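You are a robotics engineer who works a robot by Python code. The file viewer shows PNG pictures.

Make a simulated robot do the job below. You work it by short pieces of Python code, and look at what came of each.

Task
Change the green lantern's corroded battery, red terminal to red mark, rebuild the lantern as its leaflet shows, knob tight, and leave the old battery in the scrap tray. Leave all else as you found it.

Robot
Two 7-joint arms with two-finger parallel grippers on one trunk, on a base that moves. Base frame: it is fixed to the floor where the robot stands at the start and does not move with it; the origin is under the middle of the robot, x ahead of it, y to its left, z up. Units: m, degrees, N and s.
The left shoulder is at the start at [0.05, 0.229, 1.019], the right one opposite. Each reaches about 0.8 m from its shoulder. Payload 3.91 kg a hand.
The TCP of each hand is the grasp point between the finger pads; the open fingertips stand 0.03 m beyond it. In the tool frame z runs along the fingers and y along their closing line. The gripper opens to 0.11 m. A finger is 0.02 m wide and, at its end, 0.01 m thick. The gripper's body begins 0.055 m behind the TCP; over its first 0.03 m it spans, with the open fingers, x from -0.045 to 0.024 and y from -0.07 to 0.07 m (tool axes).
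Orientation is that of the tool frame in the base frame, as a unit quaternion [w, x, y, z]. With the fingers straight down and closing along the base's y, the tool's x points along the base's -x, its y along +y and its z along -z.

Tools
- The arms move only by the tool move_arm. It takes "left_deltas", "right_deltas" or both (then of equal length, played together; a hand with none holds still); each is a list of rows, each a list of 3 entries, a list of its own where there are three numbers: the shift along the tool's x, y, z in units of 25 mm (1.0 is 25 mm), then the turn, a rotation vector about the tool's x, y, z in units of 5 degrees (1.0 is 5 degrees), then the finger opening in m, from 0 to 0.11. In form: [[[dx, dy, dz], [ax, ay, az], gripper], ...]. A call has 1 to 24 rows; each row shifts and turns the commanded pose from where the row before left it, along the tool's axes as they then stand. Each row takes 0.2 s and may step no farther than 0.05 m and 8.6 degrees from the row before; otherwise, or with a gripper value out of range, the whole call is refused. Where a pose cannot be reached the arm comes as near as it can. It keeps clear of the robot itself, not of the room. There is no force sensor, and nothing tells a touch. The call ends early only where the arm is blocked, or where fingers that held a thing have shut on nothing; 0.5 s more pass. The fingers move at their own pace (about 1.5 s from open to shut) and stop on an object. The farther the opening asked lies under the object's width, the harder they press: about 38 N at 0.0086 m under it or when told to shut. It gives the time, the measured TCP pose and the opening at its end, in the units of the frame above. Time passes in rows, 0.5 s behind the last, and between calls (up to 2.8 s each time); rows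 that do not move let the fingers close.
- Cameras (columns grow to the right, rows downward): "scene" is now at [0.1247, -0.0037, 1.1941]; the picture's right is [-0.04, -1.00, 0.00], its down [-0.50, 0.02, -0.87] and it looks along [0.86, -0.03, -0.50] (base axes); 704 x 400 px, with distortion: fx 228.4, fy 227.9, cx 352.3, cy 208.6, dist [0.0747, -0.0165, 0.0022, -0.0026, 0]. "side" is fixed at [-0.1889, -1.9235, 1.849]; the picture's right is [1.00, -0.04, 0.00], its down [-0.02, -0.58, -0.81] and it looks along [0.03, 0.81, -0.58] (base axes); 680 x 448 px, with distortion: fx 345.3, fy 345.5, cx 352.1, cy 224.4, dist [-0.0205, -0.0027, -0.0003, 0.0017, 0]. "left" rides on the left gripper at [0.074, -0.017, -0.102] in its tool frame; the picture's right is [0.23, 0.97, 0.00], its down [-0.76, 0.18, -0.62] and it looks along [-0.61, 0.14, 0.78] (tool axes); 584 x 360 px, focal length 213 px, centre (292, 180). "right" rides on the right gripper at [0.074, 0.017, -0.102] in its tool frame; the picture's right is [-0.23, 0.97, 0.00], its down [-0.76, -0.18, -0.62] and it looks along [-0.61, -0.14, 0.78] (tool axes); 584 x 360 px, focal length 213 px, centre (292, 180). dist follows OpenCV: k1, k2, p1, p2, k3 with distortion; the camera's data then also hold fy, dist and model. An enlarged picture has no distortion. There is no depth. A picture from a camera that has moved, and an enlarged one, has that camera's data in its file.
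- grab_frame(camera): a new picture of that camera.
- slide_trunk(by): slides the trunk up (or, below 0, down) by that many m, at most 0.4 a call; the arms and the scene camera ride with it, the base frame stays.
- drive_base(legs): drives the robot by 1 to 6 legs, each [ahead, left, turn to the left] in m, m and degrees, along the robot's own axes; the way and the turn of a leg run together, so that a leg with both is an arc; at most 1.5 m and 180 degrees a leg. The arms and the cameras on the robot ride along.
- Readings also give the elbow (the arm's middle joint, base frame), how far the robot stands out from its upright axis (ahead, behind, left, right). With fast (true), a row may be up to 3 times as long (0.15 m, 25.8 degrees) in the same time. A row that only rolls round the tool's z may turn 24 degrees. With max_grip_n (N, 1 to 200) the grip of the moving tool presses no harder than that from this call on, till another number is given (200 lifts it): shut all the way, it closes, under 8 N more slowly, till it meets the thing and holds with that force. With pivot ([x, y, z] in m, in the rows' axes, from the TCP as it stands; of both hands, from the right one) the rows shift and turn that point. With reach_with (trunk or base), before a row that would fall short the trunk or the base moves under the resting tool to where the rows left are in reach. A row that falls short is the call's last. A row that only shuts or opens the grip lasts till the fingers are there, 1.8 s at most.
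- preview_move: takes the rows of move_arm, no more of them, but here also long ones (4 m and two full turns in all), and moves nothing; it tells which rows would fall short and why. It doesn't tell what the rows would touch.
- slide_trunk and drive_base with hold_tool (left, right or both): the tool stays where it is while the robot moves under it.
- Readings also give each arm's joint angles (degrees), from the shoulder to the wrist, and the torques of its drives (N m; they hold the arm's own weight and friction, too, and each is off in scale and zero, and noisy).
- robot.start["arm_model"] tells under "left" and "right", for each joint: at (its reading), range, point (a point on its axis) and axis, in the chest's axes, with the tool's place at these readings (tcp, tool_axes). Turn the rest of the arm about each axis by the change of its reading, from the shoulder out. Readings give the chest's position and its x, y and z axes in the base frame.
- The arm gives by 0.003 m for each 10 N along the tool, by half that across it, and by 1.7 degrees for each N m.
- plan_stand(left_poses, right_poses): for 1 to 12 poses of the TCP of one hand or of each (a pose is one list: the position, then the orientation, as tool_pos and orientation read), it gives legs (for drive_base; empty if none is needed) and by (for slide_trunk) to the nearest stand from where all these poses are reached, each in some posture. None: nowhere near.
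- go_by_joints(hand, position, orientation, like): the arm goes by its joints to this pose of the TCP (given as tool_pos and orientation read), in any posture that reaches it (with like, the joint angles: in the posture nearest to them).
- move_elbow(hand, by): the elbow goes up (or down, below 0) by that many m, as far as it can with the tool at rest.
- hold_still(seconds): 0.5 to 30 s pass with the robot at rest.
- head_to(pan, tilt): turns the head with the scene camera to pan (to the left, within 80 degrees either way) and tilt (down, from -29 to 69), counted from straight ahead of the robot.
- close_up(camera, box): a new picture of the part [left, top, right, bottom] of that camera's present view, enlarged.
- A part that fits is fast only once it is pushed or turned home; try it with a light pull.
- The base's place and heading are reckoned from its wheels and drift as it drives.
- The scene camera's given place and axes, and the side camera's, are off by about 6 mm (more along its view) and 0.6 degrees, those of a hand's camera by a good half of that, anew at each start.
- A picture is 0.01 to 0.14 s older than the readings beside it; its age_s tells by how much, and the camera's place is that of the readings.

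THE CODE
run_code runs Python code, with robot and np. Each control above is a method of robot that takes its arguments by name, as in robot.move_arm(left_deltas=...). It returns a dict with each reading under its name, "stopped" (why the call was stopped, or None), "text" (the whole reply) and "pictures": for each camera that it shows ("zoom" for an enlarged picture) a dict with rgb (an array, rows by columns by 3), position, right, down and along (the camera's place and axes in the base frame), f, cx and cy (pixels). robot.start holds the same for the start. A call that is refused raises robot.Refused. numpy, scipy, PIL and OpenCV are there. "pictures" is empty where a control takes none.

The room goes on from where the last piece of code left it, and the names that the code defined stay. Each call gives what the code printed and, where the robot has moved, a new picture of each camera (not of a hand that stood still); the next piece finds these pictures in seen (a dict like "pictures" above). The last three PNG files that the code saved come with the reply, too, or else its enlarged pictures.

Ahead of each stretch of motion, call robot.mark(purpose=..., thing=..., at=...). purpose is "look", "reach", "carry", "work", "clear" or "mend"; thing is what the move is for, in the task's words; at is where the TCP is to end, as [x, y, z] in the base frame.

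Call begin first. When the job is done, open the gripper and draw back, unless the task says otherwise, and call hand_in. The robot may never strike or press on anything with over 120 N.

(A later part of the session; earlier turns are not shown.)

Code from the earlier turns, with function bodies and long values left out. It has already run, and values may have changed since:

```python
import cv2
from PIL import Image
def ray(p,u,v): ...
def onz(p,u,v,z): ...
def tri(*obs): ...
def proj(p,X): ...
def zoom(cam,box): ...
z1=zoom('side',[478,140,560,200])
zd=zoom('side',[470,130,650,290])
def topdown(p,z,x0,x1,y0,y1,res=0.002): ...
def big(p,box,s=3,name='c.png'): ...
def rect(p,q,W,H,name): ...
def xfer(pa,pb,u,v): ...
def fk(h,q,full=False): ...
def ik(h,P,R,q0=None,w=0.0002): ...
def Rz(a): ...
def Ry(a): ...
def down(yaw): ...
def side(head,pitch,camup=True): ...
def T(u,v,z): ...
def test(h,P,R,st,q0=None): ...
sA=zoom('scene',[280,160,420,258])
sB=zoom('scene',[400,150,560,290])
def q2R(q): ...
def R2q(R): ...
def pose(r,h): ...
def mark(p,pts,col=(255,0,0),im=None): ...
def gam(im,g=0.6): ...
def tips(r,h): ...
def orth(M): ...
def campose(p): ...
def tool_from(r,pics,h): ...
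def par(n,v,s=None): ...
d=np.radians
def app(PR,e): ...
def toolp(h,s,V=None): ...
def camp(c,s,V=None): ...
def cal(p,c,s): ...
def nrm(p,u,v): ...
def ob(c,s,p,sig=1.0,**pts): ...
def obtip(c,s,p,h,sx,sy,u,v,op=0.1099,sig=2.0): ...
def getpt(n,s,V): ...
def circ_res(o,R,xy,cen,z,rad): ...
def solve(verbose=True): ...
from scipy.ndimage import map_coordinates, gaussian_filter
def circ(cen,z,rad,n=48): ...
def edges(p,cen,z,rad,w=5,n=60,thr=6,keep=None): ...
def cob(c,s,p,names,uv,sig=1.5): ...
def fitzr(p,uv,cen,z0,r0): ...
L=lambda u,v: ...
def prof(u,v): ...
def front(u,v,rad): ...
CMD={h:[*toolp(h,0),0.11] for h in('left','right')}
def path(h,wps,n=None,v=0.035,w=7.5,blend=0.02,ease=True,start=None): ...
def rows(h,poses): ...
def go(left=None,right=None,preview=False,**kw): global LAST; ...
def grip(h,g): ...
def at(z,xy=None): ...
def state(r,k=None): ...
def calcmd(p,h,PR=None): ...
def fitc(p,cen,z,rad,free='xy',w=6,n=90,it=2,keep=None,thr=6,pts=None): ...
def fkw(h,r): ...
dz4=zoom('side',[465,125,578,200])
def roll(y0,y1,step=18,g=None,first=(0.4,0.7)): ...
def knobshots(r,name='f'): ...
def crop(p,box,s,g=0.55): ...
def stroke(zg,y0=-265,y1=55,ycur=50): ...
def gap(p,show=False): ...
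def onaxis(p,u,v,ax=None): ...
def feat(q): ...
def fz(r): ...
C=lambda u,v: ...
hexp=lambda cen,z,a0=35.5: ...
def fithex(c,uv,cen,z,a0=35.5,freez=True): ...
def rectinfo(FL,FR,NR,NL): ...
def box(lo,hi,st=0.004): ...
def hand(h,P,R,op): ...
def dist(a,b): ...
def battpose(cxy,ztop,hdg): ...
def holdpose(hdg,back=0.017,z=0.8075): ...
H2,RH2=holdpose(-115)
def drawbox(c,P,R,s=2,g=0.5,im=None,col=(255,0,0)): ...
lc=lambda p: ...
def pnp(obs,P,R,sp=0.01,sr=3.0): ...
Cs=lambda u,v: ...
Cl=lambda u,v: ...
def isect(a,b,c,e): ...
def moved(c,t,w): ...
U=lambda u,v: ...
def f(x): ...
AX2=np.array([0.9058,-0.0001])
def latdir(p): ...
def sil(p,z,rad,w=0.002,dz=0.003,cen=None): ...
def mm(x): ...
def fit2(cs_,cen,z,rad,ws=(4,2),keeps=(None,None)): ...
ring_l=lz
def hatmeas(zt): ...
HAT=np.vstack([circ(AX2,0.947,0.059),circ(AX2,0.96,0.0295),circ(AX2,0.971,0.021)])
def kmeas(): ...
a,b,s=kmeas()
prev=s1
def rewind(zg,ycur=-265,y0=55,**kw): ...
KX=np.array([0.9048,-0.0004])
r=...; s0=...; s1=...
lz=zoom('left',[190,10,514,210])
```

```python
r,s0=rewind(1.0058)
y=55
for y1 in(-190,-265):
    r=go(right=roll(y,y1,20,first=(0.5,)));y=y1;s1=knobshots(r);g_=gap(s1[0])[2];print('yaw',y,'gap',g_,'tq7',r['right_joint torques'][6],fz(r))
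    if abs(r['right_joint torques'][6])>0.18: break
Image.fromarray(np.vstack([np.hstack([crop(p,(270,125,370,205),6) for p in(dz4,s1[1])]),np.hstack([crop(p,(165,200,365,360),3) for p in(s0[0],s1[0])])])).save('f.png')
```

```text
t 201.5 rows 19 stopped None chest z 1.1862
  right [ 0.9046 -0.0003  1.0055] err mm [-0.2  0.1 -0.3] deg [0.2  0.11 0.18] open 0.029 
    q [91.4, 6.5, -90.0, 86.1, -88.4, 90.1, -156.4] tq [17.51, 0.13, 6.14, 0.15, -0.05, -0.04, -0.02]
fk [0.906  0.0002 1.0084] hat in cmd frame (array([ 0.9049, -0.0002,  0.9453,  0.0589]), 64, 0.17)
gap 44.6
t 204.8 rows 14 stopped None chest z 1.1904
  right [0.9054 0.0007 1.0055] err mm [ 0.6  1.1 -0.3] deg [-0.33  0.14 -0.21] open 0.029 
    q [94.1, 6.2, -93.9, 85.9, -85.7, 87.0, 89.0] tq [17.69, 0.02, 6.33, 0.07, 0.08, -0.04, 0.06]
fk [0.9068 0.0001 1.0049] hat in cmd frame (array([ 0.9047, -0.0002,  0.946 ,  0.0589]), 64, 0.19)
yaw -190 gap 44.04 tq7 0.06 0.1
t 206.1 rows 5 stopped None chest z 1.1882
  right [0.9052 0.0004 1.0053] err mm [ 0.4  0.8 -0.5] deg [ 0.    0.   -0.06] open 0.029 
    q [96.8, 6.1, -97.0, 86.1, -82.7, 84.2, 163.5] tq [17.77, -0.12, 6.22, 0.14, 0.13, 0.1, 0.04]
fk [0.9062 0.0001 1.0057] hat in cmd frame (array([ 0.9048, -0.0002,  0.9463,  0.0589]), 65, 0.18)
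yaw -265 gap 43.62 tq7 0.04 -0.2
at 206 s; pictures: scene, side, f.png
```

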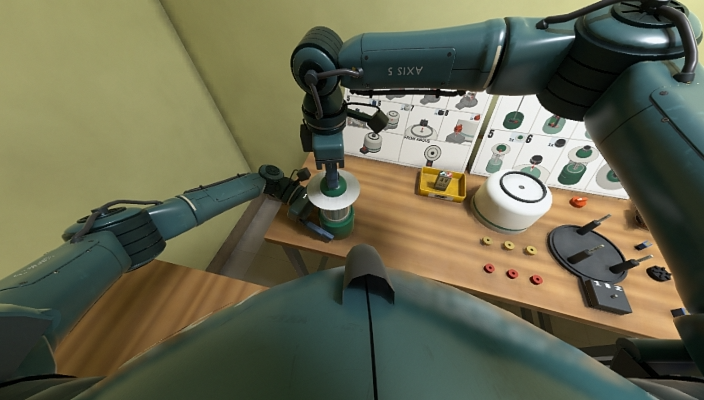

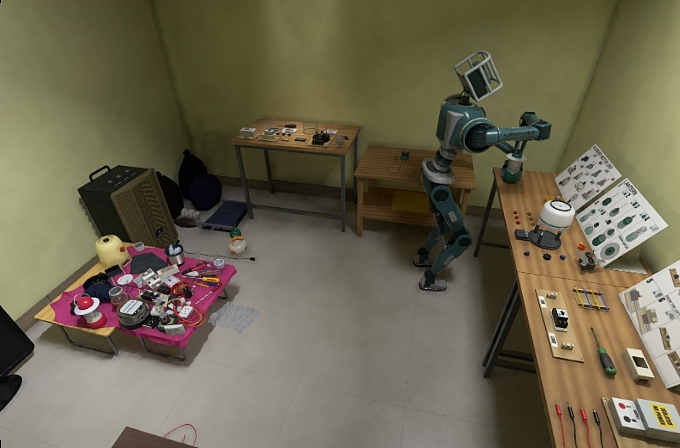

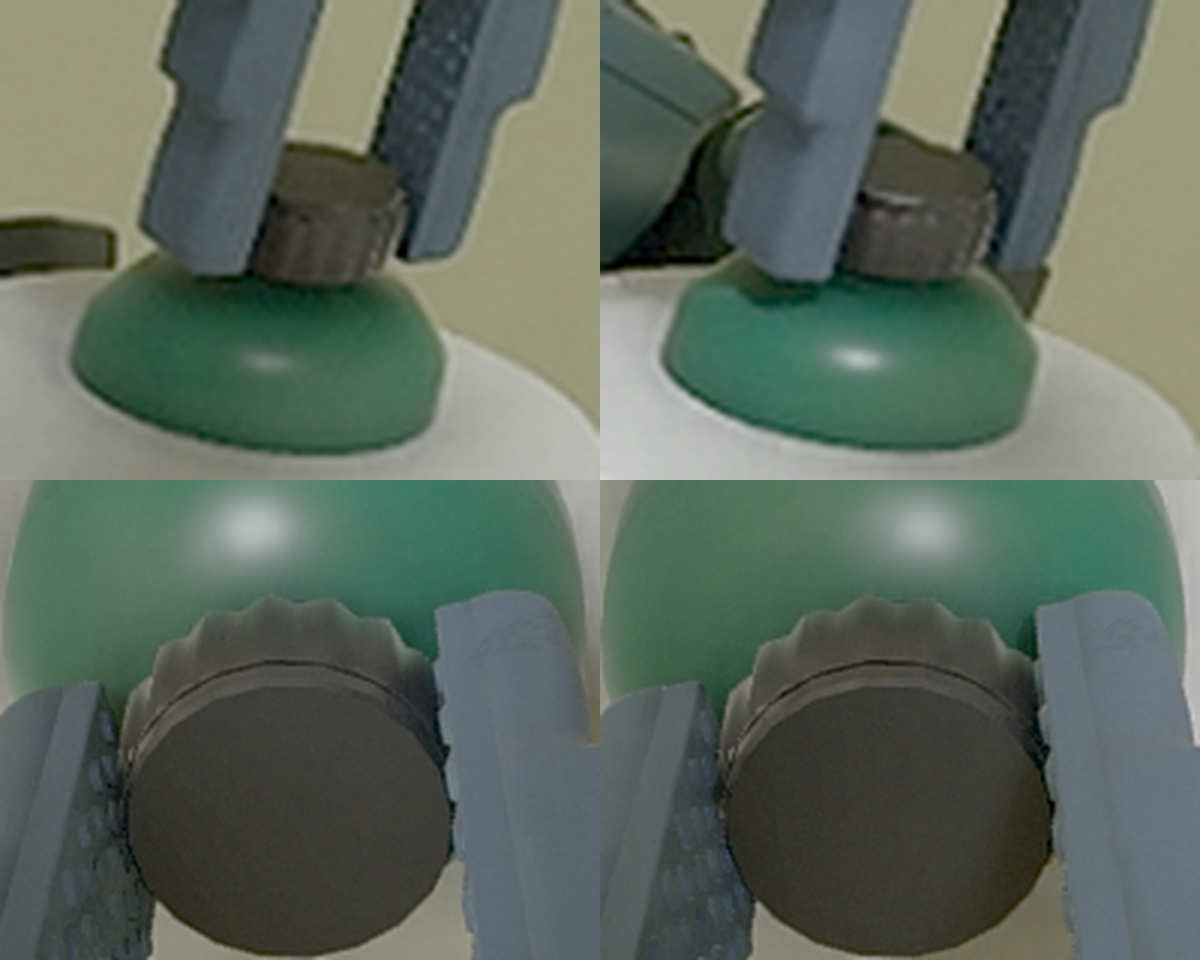

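```python
r,s0=rewind(1.0055,y0=15)
y=15;SH=[s0]
for st_ in(70,40,40,30,30,30,30):
    r=go(right=roll(y,y-st_,18,first=(0.6,)));y-=st_;s1=knobshots(r);SH.append(s1);g_=gap(s1[0])[2];print('yaw',y,'gap',g_,'tq7',r['right_joint torques'][6],fz(r),r['left_joint torques'])
    if abs(r['right_joint torques'][6])>0.15: break
Image.fromarray(np.hstack([crop(p[0],(185,215,345,360),2.2) for p in SH[-4:]])).save('f.png')
lz=zoom('left',[190,10,514,210]);Image.fromarray(np.hstack([gam(ring_l['rgb']),gam(lz['rgb'])])).save('f2.png')
```

```text
t 210.7 rows 17 stopped None chest z 1.1883
  right [ 0.9054 -0.0009  1.0089] err mm [ 0.6 -0.5  3.4] deg [ 0.16 -0.33  0.06] open 0.029 
    q [91.7, 6.7, -90.6, 86.6, -88.4, 89.5, -115.9] tq [17.0, 0.41, 6.32, 0.12, -0.13, 0.4, -0.06]
fk [ 0.9056 -0.0005  1.007 ] hat in cmd frame (array([ 0.905 , -0.    ,  0.9444,  0.0589]), 63, 0.22)
gap 44.01
t 212.1 rows 5 stopped None chest z 1.1883
  right [0.905  0.0001 1.0079] err mm [0.2 0.5 2.4] deg [ 0.    0.   -0.28] open 0.029 
    q [92.8, 6.4, -91.9, 86.2, -87.2, 88.6, -45.8] tq [17.5, -0.6, 5.92, 0.09, 0.09, 0.31, 0.03]
fk [0.9061 0.0002 1.0072] hat in cmd frame (array([ 0.9051, -0.0005,  0.9446,  0.0589]), 65, 0.14)
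yaw -55 gap 43.93 tq7 0.03 0.6 [14.1, 1.14, 2.97, 2.36, 1.07, -0.17, 0.1]
t 213.2 rows 4 stopped None chest z 1.1884
  right [ 0.9046 -0.0004  1.008 ] err mm [-0.2  0.   2.5] deg [ 0.15 -0.17 -0.03] open 0.029 
    q [93.1, 6.6, -92.3, 86.6, -87.0, 88.0, -5.9] tq [15.45, 0.09, 5.35, 0.14, 0.24, 0.52, 0.09]
fk [0.9056 0.     1.0069] hat in cmd frame (array([ 0.9049, -0.0006,  0.9447,  0.0589]), 64, 0.16)
yaw -95 gap 43.97 tq7 0.09 5.9 [14.27, 1.52, 2.79, 1.57, 1.06, -0.23, 0.08]
t 214.4 rows 4 stopped None chest z 1.1883
  right [ 0.9047 -0.0004  1.0079] err mm [-0.1  0.   2.4] deg [ 0.24 -0.27  0.18] open 0.029 
    q [93.5, 6.5, -92.8, 86.5, -86.6, 87.7, 33.9] tq [16.36, 0.19, 6.1, 0.23, 0.3, 0.27, 0.12]
fk [ 0.9057 -0.      1.0068] hat in cmd frame (array([ 0.9046, -0.0006,  0.9448,  0.0589]), 64, 0.16)
yaw -135 gap 43.77 tq7 0.12 3.5 [13.92, 1.38, 2.95, 1.58, 1.04, -0.13, 0.09]
t 215.4 rows 3 stopped None chest z 1.1883
  right [ 0.9035 -0.0007  1.0067] err mm [-1.3 -0.3  1.2] deg [ 0.14 -0.21  0.29] open 0.0291 
    q [93.9, 6.5, -93.2, 86.6, -86.2, 87.4, 64.0] tq [17.19, -0.05, 6.16, -0.06, 0.15, 0.08, 0.04]
fk [ 0.9053 -0.0001  1.0072] hat in cmd frame (array([ 0.9056, -0.0001,  0.9448,  0.0589]), 65, 0.2)
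yaw -165 gap 43.37 tq7 0.04 1.3 [13.66, 1.72, 3.29, 2.0, 1.22, -0.18, 0.08]
t 216.4 rows 3 stopped None chest z 1.1887
  right [ 0.9036 -0.0008  1.0067] err mm [-1.2 -0.4  1.2] deg [ 0.11 -0.01  0.64] open 0.0279 
    q [94.8, 6.6, -94.3, 86.6, -85.1, 86.3, 93.3] tq [18.07, 1.07, 5.68, -0.09, -0.24, 0.37, 0.36]
fk [ 0.9057 -0.0005  1.0072] hat in cmd frame (array([ 0.9059, -0.0006,  0.9448,  0.0589]), 65, 0.14)
yaw -195 gap 43.35 tq7 0.36 -1.0 [13.79, 1.6, 2.86, 2.32, 1.17, -0.29, -0.04]
at 216 s; pictures: scene, right, side, f.png, f2.png
```

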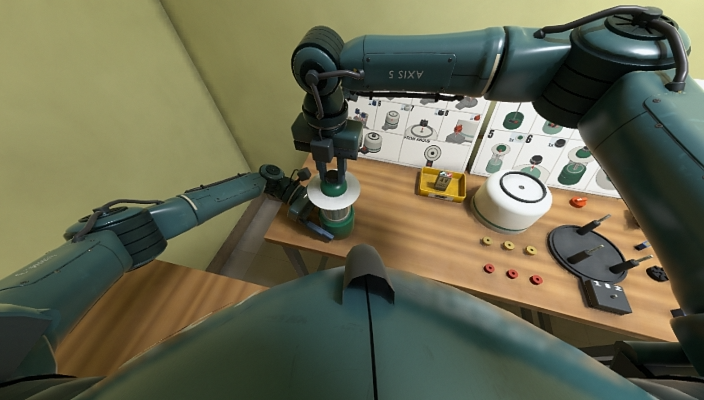

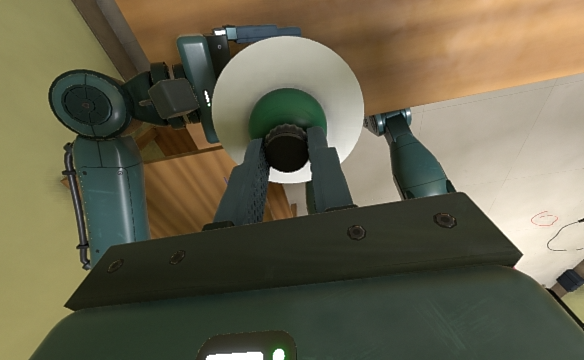

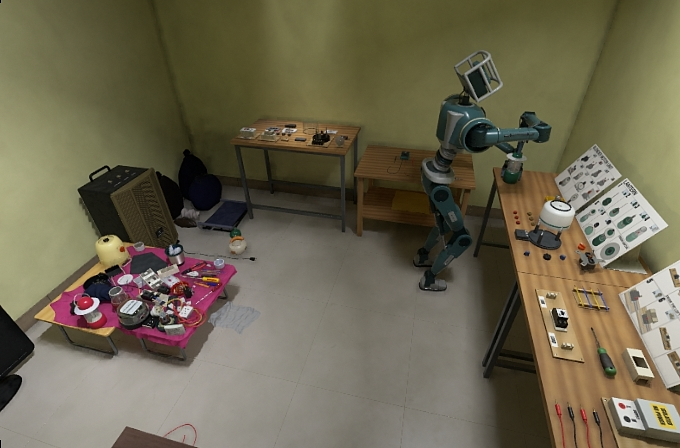

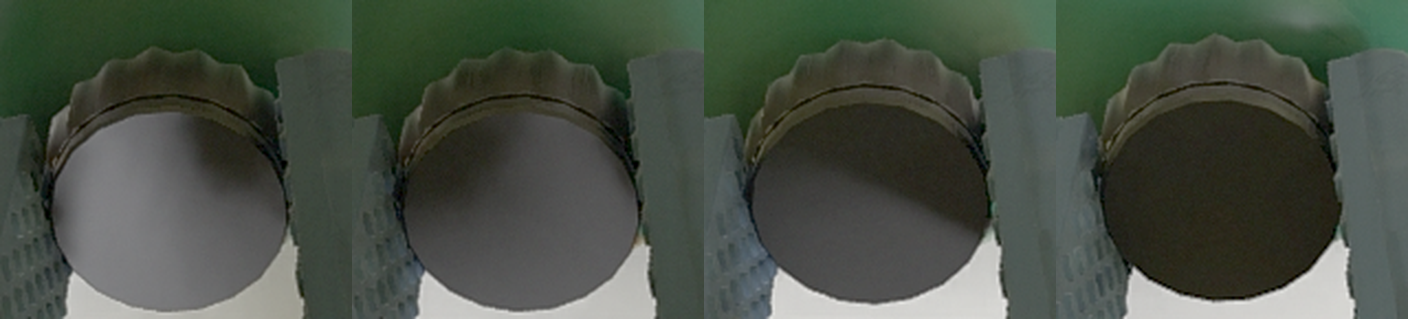

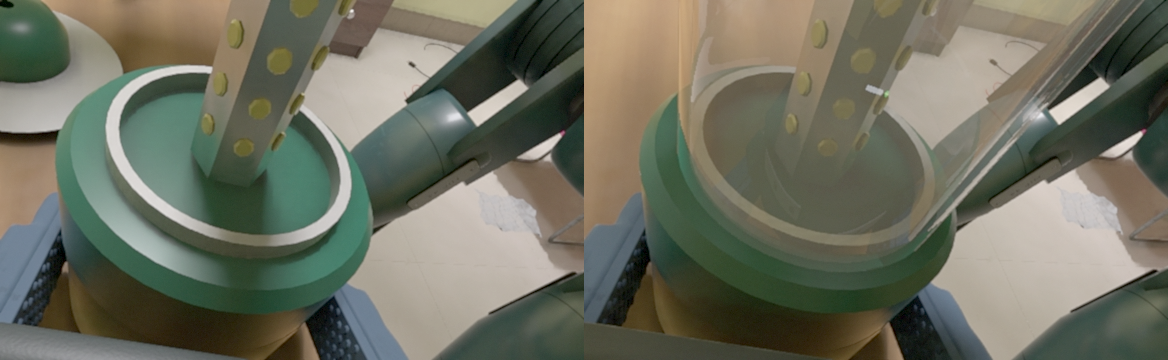

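```python
def ribs():
    p=zoom('right',[237,115,334,180]);return p
z0_=ribs()
r=go(right=[[at(1.0065,KX),down(-195),0.0]]*2+[[at(1.0065,KX),down(y_),0.0] for y_ in(-198,-202)],max_grip_n=200);z1_=ribs();s1=knobshots(r);print(gap(s1[0])[2],r['right_joint torques'][6])
Image.fromarray(np.hstack([crop(p,(150,20,450,340),2.2,0.45) for p in (z0_,z1_)])).save('f.png')
```

```text
t 217.5 rows 4 stopped None chest z 1.1887
  right [ 0.905  -0.0001  1.0061] err mm [ 0.2  0.3 -0.4] deg [0.  0.  0.8] open 0.0278 
    q [94.8, 6.2, -94.5, 86.0, -84.9, 86.4, 99.9] tq [18.35, 0.72, 6.03, -1.11, -0.45, 0.24, 0.49]
fk [0.9063 0.0005 1.0062] hat in cmd frame (array([ 0.9058, -0.0007,  0.9458,  0.0589]), 65, 0.18)
43.34 0.49
at 218 s; pictures: scene, right, side, f.png
```

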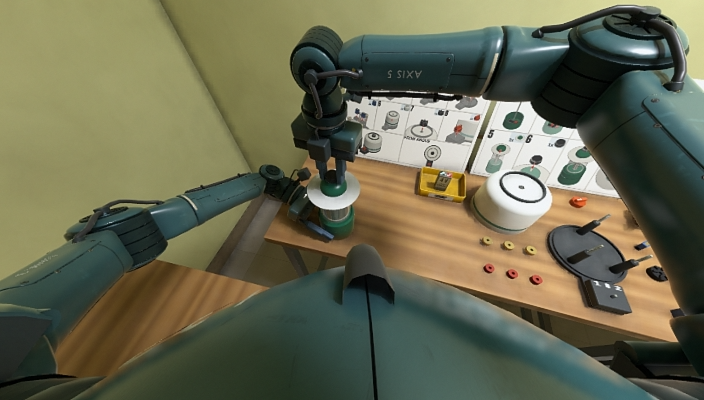

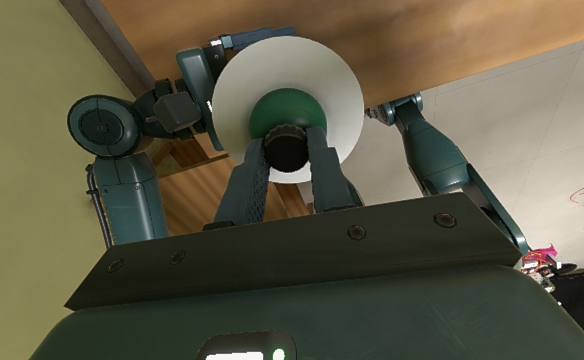

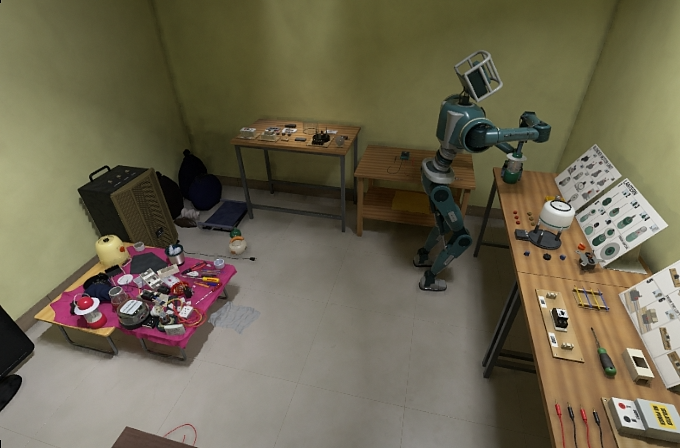

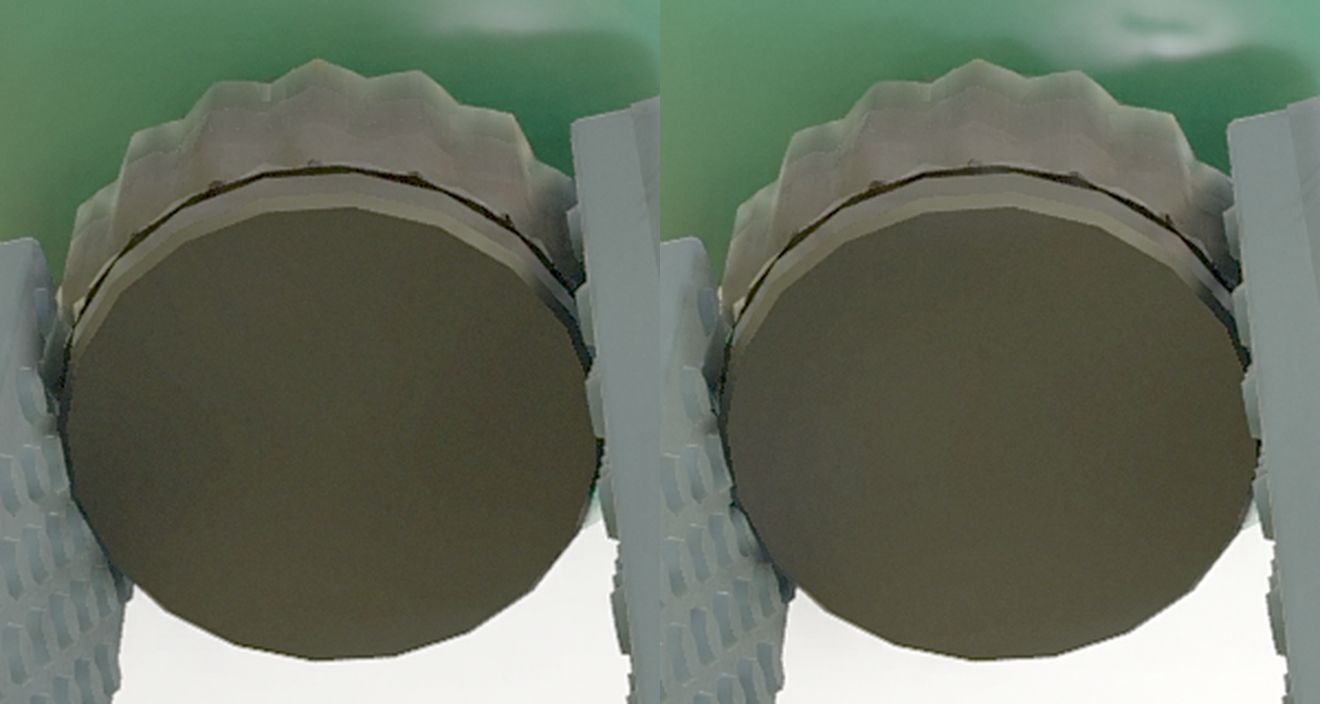

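```python
lzA=zoom('left',[190,10,514,210])
def shift(a,b,bx):
    f=lambda p:cv2.cvtColor(np.ascontiguousarray(p['rgb']),cv2.COLOR_RGB2LAB)[bx[1]:bx[3],bx[0]:bx[2],2].astype(np.float32)
    return np.round(cv2.phaseCorrelate(cv2.GaussianBlur(f(a),(0,0),1),cv2.GaussianBlur(f(b),(0,0),1))[0],2)
sh=shift(lz,lzA,(228,36,300,164));print('LED shift px',sh)
assert np.abs(sh).max()<1.5
r=go(right=[[at(1.0065,KX),down(y_),0.0] for y_ in(-205,-208)]);z2_=ribs();s1=knobshots(r);print(gap(s1[0])[2],r['right_joint torques'][6])
lzB=zoom('left',[190,10,514,210]);print(shift(lz,lzB,(228,36,300,164)))
Image.fromarray(np.hstack([crop(p,(150,20,450,340),2.2,0.45) for p in (z1_,z2_)])).save('f.png')
Image.fromarray(np.hstack([crop(p,(40,0,400,340),1.8,0.6) for p in (lz,lzB)])).save('f2.png')
```

```text
LED shift px [0.03 0.05]
t 218.4 rows 2 stopped None chest z 1.1886
  right [0.905  0.0002 1.0061] err mm [ 0.2  0.6 -0.4] deg [0.   0.   0.59] open 0.0278 
    q [95.0, 6.1, -94.6, 86.0, -84.7, 86.3, 106.1] tq [19.13, 0.75, 6.8, -1.2, -0.43, 0.2, 0.45]
fk [0.9059 0.0012 1.0069] hat in cmd frame (array([ 0.9057, -0.0008,  0.9459,  0.0589]), 65, 0.17)
43.2 0.45
[-0.16 -0.07]
at 218 s; pictures: scene, right, side, f.png, f2.png
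```

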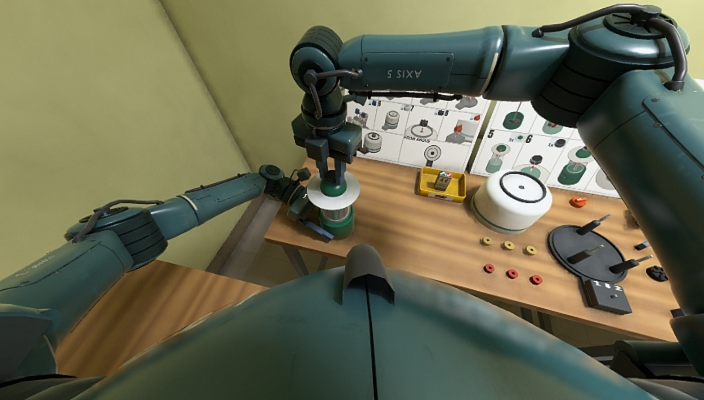

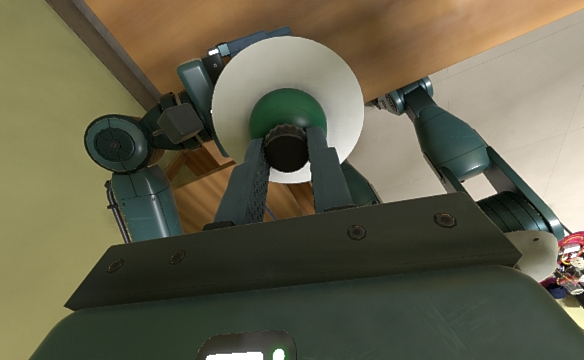

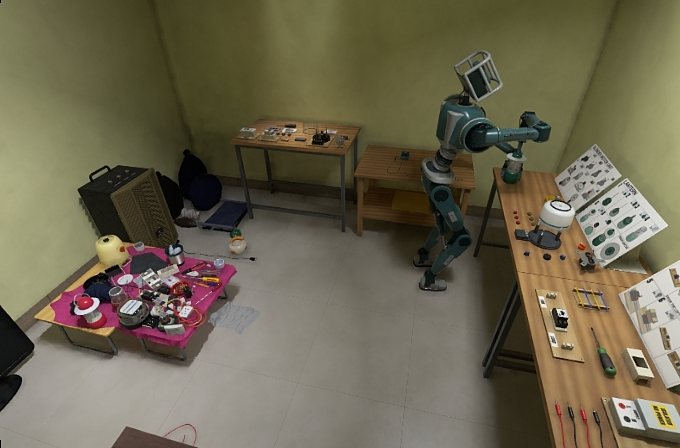

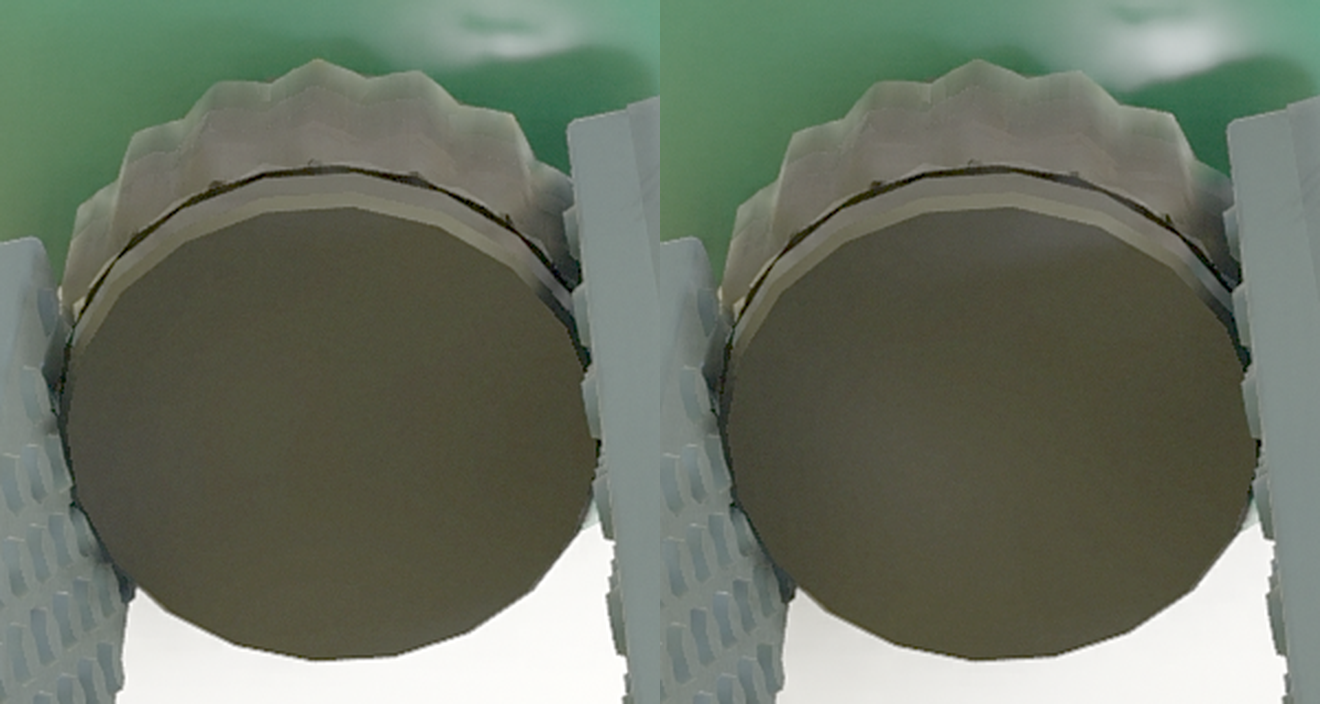

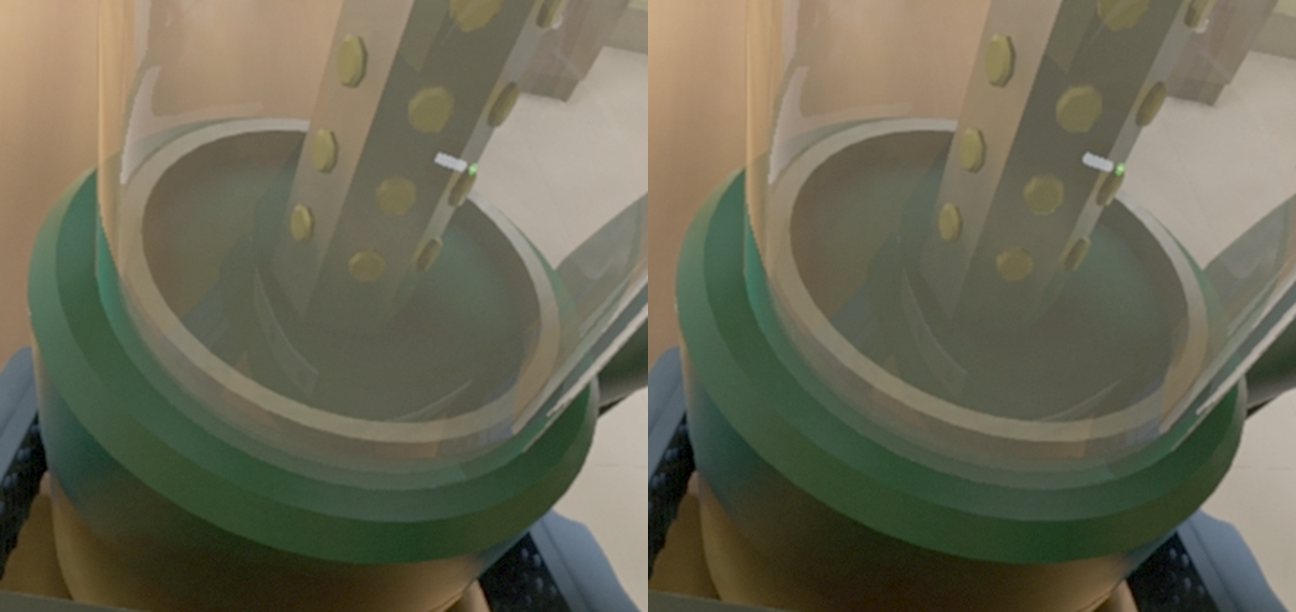

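```python
def ribphase(p):
    c=calcmd(p,'right',(at(1.007,KX),down(0)));v0=proj(c,at(0.9905,KX))[0]
    kk=fitc(c,KX,0.9905,0.0142,'xy',w=22,it=3,keep=lambda u,v:v>v0[1]+0.3*abs(u-v0[0])-5)[0]
    an=np.radians(np.arange(135,216,0.5));im=p['rgb'].astype(float);ch=(im[...,0]-im[...,1])/(im[...,0]+im[...,1]+5);sig=0
    for rr in(0.0146,0.0149,0.0152):
        uv=proj(c,np.c_[kk[0]+rr*np.cos(an),kk[1]+rr*np.sin(an),np.full(len(an),0.9785)]);sig=sig+map_coordinates(ch,[uv[:,1],uv[:,0]],order=1)
    sig=(sig-sig.mean())*np.hanning(len(an));z=(sig*np.exp(-18j*an)).sum();return round(np.degrees(np.angle(z))/18,1),round(abs(z),1)
print([ribphase(p) for p in(z0_,z1_,z2_)]);ZZ=[z2_];y=-208
for i in range(3):
    r=go(right=[[at(1.0065,KX),down(y-a_),0.0] for a_ in(3,6,8)]);y-=8;ZZ.append(ribs());tq=r['right_joint torques'][6];print(y,tq,ribphase(ZZ[-1]))
    if tq>0.72 or tq<0.3 or abs(ribphase(ZZ[-1])[0]-ribphase(ZZ[-2])[0])>2: break
lzB=zoom('left',[190,10,514,210]);print(shift(lz,lzB,(228,36,300,164)))
Image.fromarray(np.hstack([crop(p,(150,20,450,340),1.2,0.45) for p in ZZ])).save('f.png')
```

```text
[(np.float64(-9.6), np.float64(16.3)), (np.float64(-9.5), np.float64(14.7)), (np.float64(-9.6), np.float64(15.2))]
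t 219.3 rows 3 stopped None chest z 1.1886
  right [ 0.9054 -0.0015  1.0077] err mm [ 0.6 -1.1  1.2] deg [0.18 0.18 0.62] open 0.0278 
    q [95.1, 6.5, -94.7, 86.3, -84.6, 86.0, 114.0] tq [19.06, 1.54, 6.63, -0.83, -0.46, 0.53, 0.6]
-216 0.6 (np.float64(-9.6), np.float64(15.9))
t 220.2 rows 3 stopped None chest z 1.1886
  right [ 0.905  -0.0012  1.0076] err mm [ 0.2 -0.8  1.1] deg [0.   0.   1.08] open 0.0278 
    q [95.3, 6.4, -94.9, 86.4, -84.5, 85.8, 121.8] tq [19.71, 1.21, 6.25, -0.78, -0.27, 1.11, 0.69]
-224 0.69 (np.float64(9.9), np.float64(17.2))
[-0.15 -0.06]
at 220 s; pictures: scene, right, side, f.png
```

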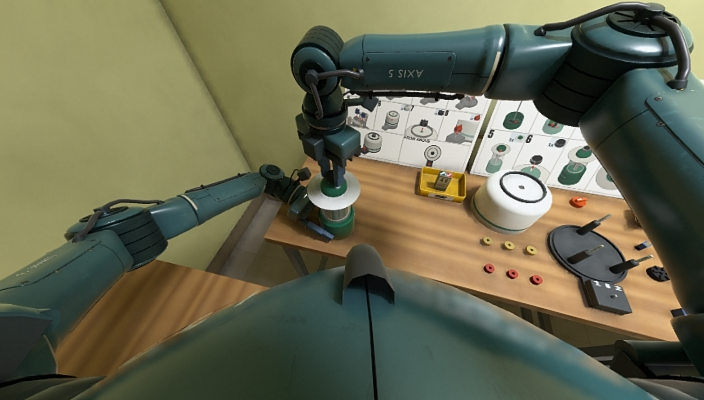

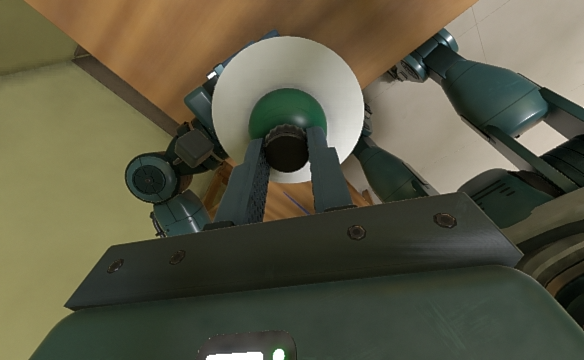

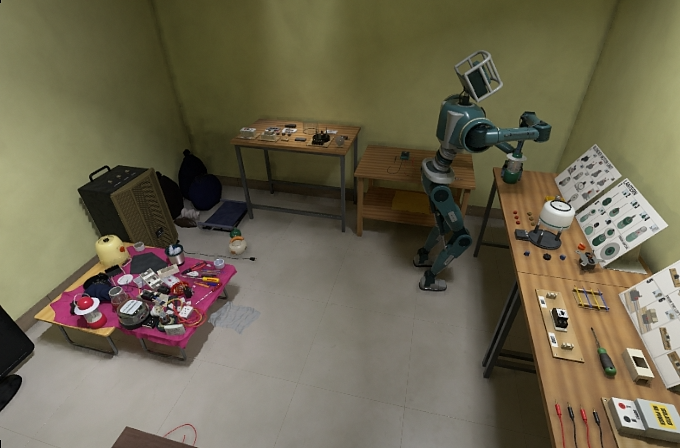

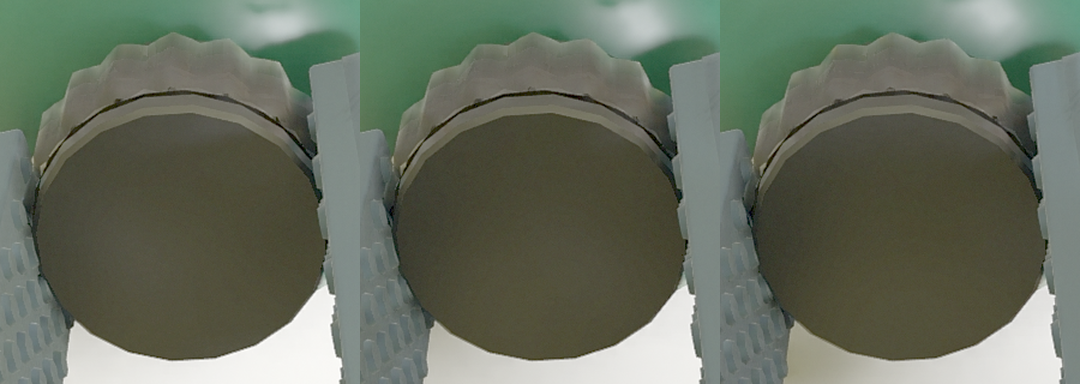

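```python
P,R,_=CMD['right'];ER=np.array([0.83,-0.17,1.13]);hd2=np.array([np.cos(d(-115)),np.sin(d(-115)),0])
robot.mark(purpose='clear',thing='knob and lantern base',at=ER.tolist())
r=go(right=[[P,down(-223),0.0],[P,down(-223),0.05]])
r=go(grip('left',0.11),[[at(1.02,KX),down(-223),0.06]])
pr=path('right',[(at(1.075,KX),None,0.08,0.022),(ER,down(-170),0.11,0.03)],blend=0.018)
pl=path('left',[(H2-0.085*hd2+[0,0,0.02],None,0.11,0.018),(H2-0.15*hd2+[-0.07,0.04,0.10],side(-90,28),0.11,0.026)],blend=0.018)
BODY=np.vstack([circ(AX2,z,0.046,90) for z in np.arange(0.785,0.852,0.006)]+[HAT])
dd=[dist(hand('left',*p),BODY) for p in pl];print(dd)
go(pl,pr,preview=True);assert min(dd)>0.005
r=go(pl,pr)
sF=zoom('scene',[280,160,420,258]);sG=zoom('scene',[400,150,560,290]);dF=zoom('side',[478,140,560,200]);dG=zoom('side',[470,130,650,290])
Image.fromarray(np.hstack([crop(p,(190,50,430,400),2.6,0.6) for p in (z1,dF)])).save('f.png')
Image.fromarray(np.vstack([np.hstack([gam(sA['rgb'],.75),gam(sF['rgb'],.75)]),np.hstack([gam(sB['rgb'],.75),gam(sG['rgb'],.75)])])).save('f2.png')
Image.fromarray(np.hstack([zd['rgb'],dG['rgb']])).save('f3.png')
```

```text
t 221.2 rows 2 stopped None chest z 1.1887
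  right [ 0.9054 -0.0017  1.0082] err mm [ 0.6 -1.3  1.7] deg [ 0.06 -0.15  0.04] open 0.0497 
    q [95.3, 6.4, -94.9, 86.3, -84.5, 85.9, 121.8] tq [17.21, -0.09, 6.31, -0.18, -0.1, 0.05, 0.01]
t 221.9 rows 1 stopped None chest z 1.1886
  left [0.9121 0.0145 0.8137] err mm [-1.   1.  -0.2] deg [ 0.12  0.14 -0.04] open 0.1101 
    q [50.7, 27.1, -77.4, 57.5, 135.5, -74.7, 70.6] tq [14.42, 1.06, 3.2, 2.58, 1.2, -0.25, -0.04]
  right [ 0.9045 -0.0008  1.0211] err mm [-0.3 -0.4  1.1] deg [ 0.06 -0.15  0.04] open 0.0597 
    q [96.6, 6.5, -93.8, 86.5, -83.3, 87.3, 121.9] tq [17.53, -0.05, 6.11, -0.58, -0.07, 0.0, -0.08]
[0.0081, 0.0098, 0.0157, 0.0257, 0.0384, 0.0488, 0.0612, 0.0792, 0.1007, 0.11, 0.1151]
11 rows: every row is in reach
t 224.6 rows 11 stopped None chest z 1.1881
  left [0.9076 0.1882 0.9109] err mm [ 1.1 -1.2 -3. ] deg [0.02 0.08 0.14] open 0.1101 
    q [49.0, 65.6, -70.3, 90.2, 140.9, -59.9, 84.7] tq [10.01, 5.24, 4.22, 1.71, 1.0, -0.05, -0.07]
  right [ 0.8299 -0.1684  1.1303] err mm [-0.1  1.6  0.3] deg [-0.09 -0.24 -0.02] open 0.1082 
    q [103.4, 38.7, -79.0, 117.1, -71.8, 102.1, 70.4] tq [13.78, -0.65, 5.43, -0.92, -0.1, 0.1, 0.03]
at 225 s; pictures: scene, right, left, side, f.png, f2.png, f3.png
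```

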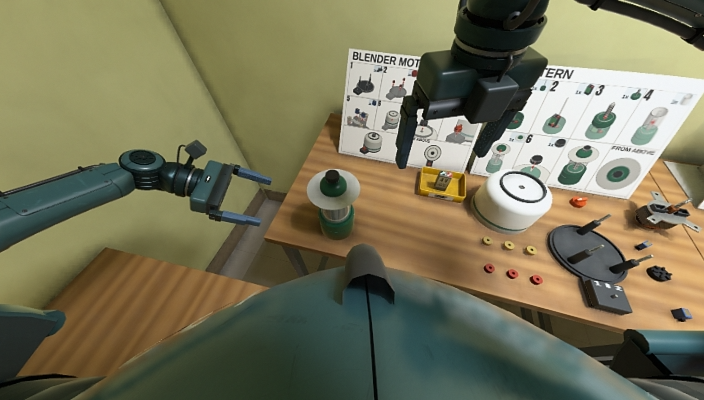

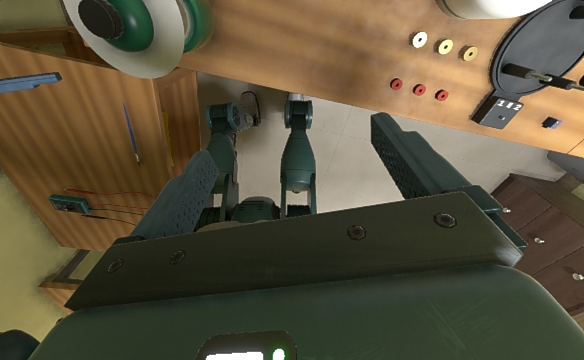

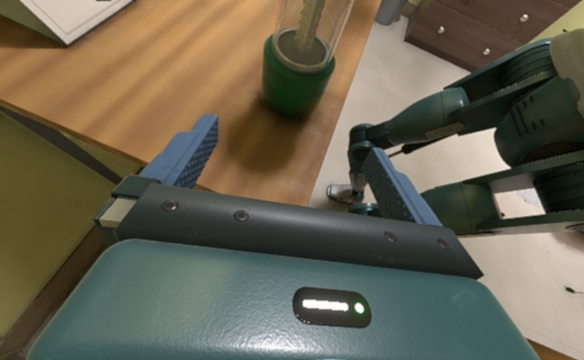

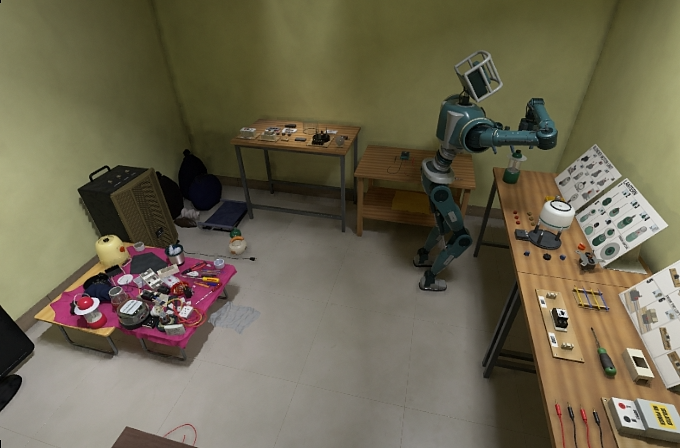

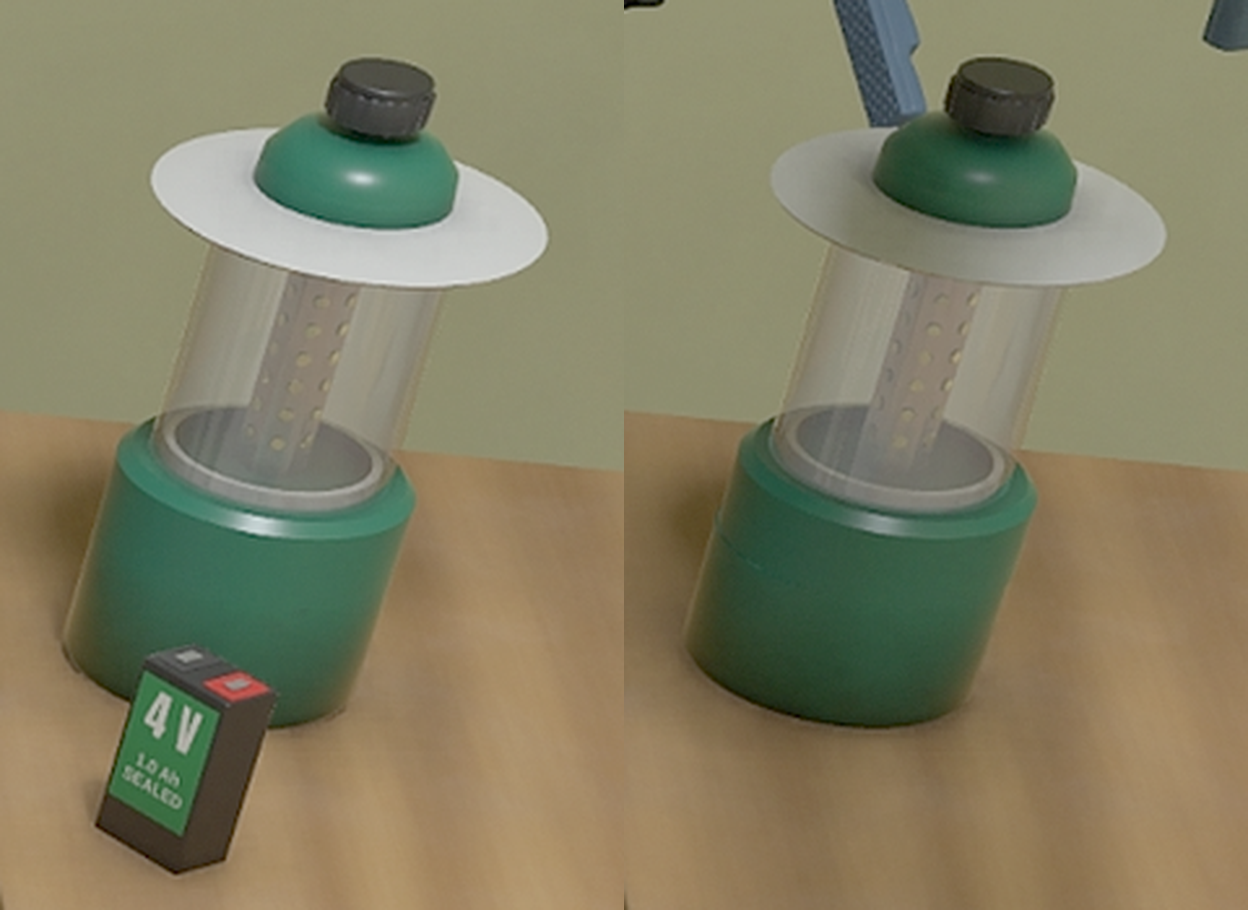

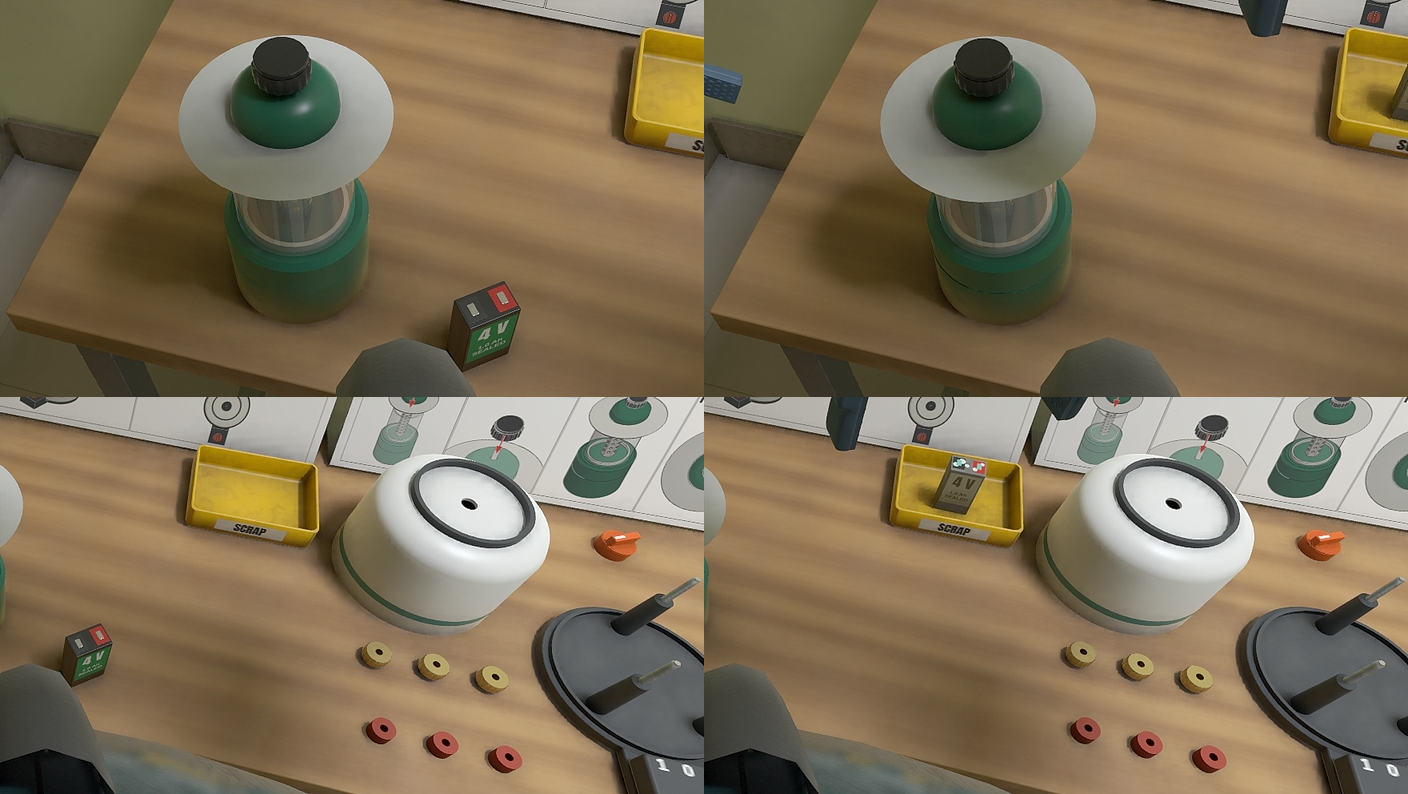

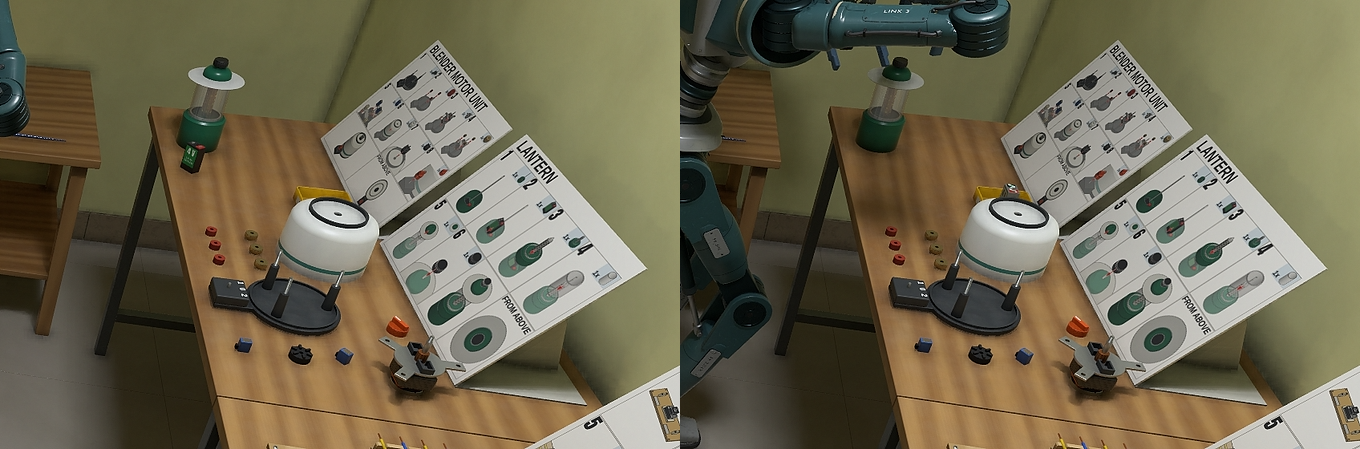

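Request:
hand_in()

```text
Handed in.
```

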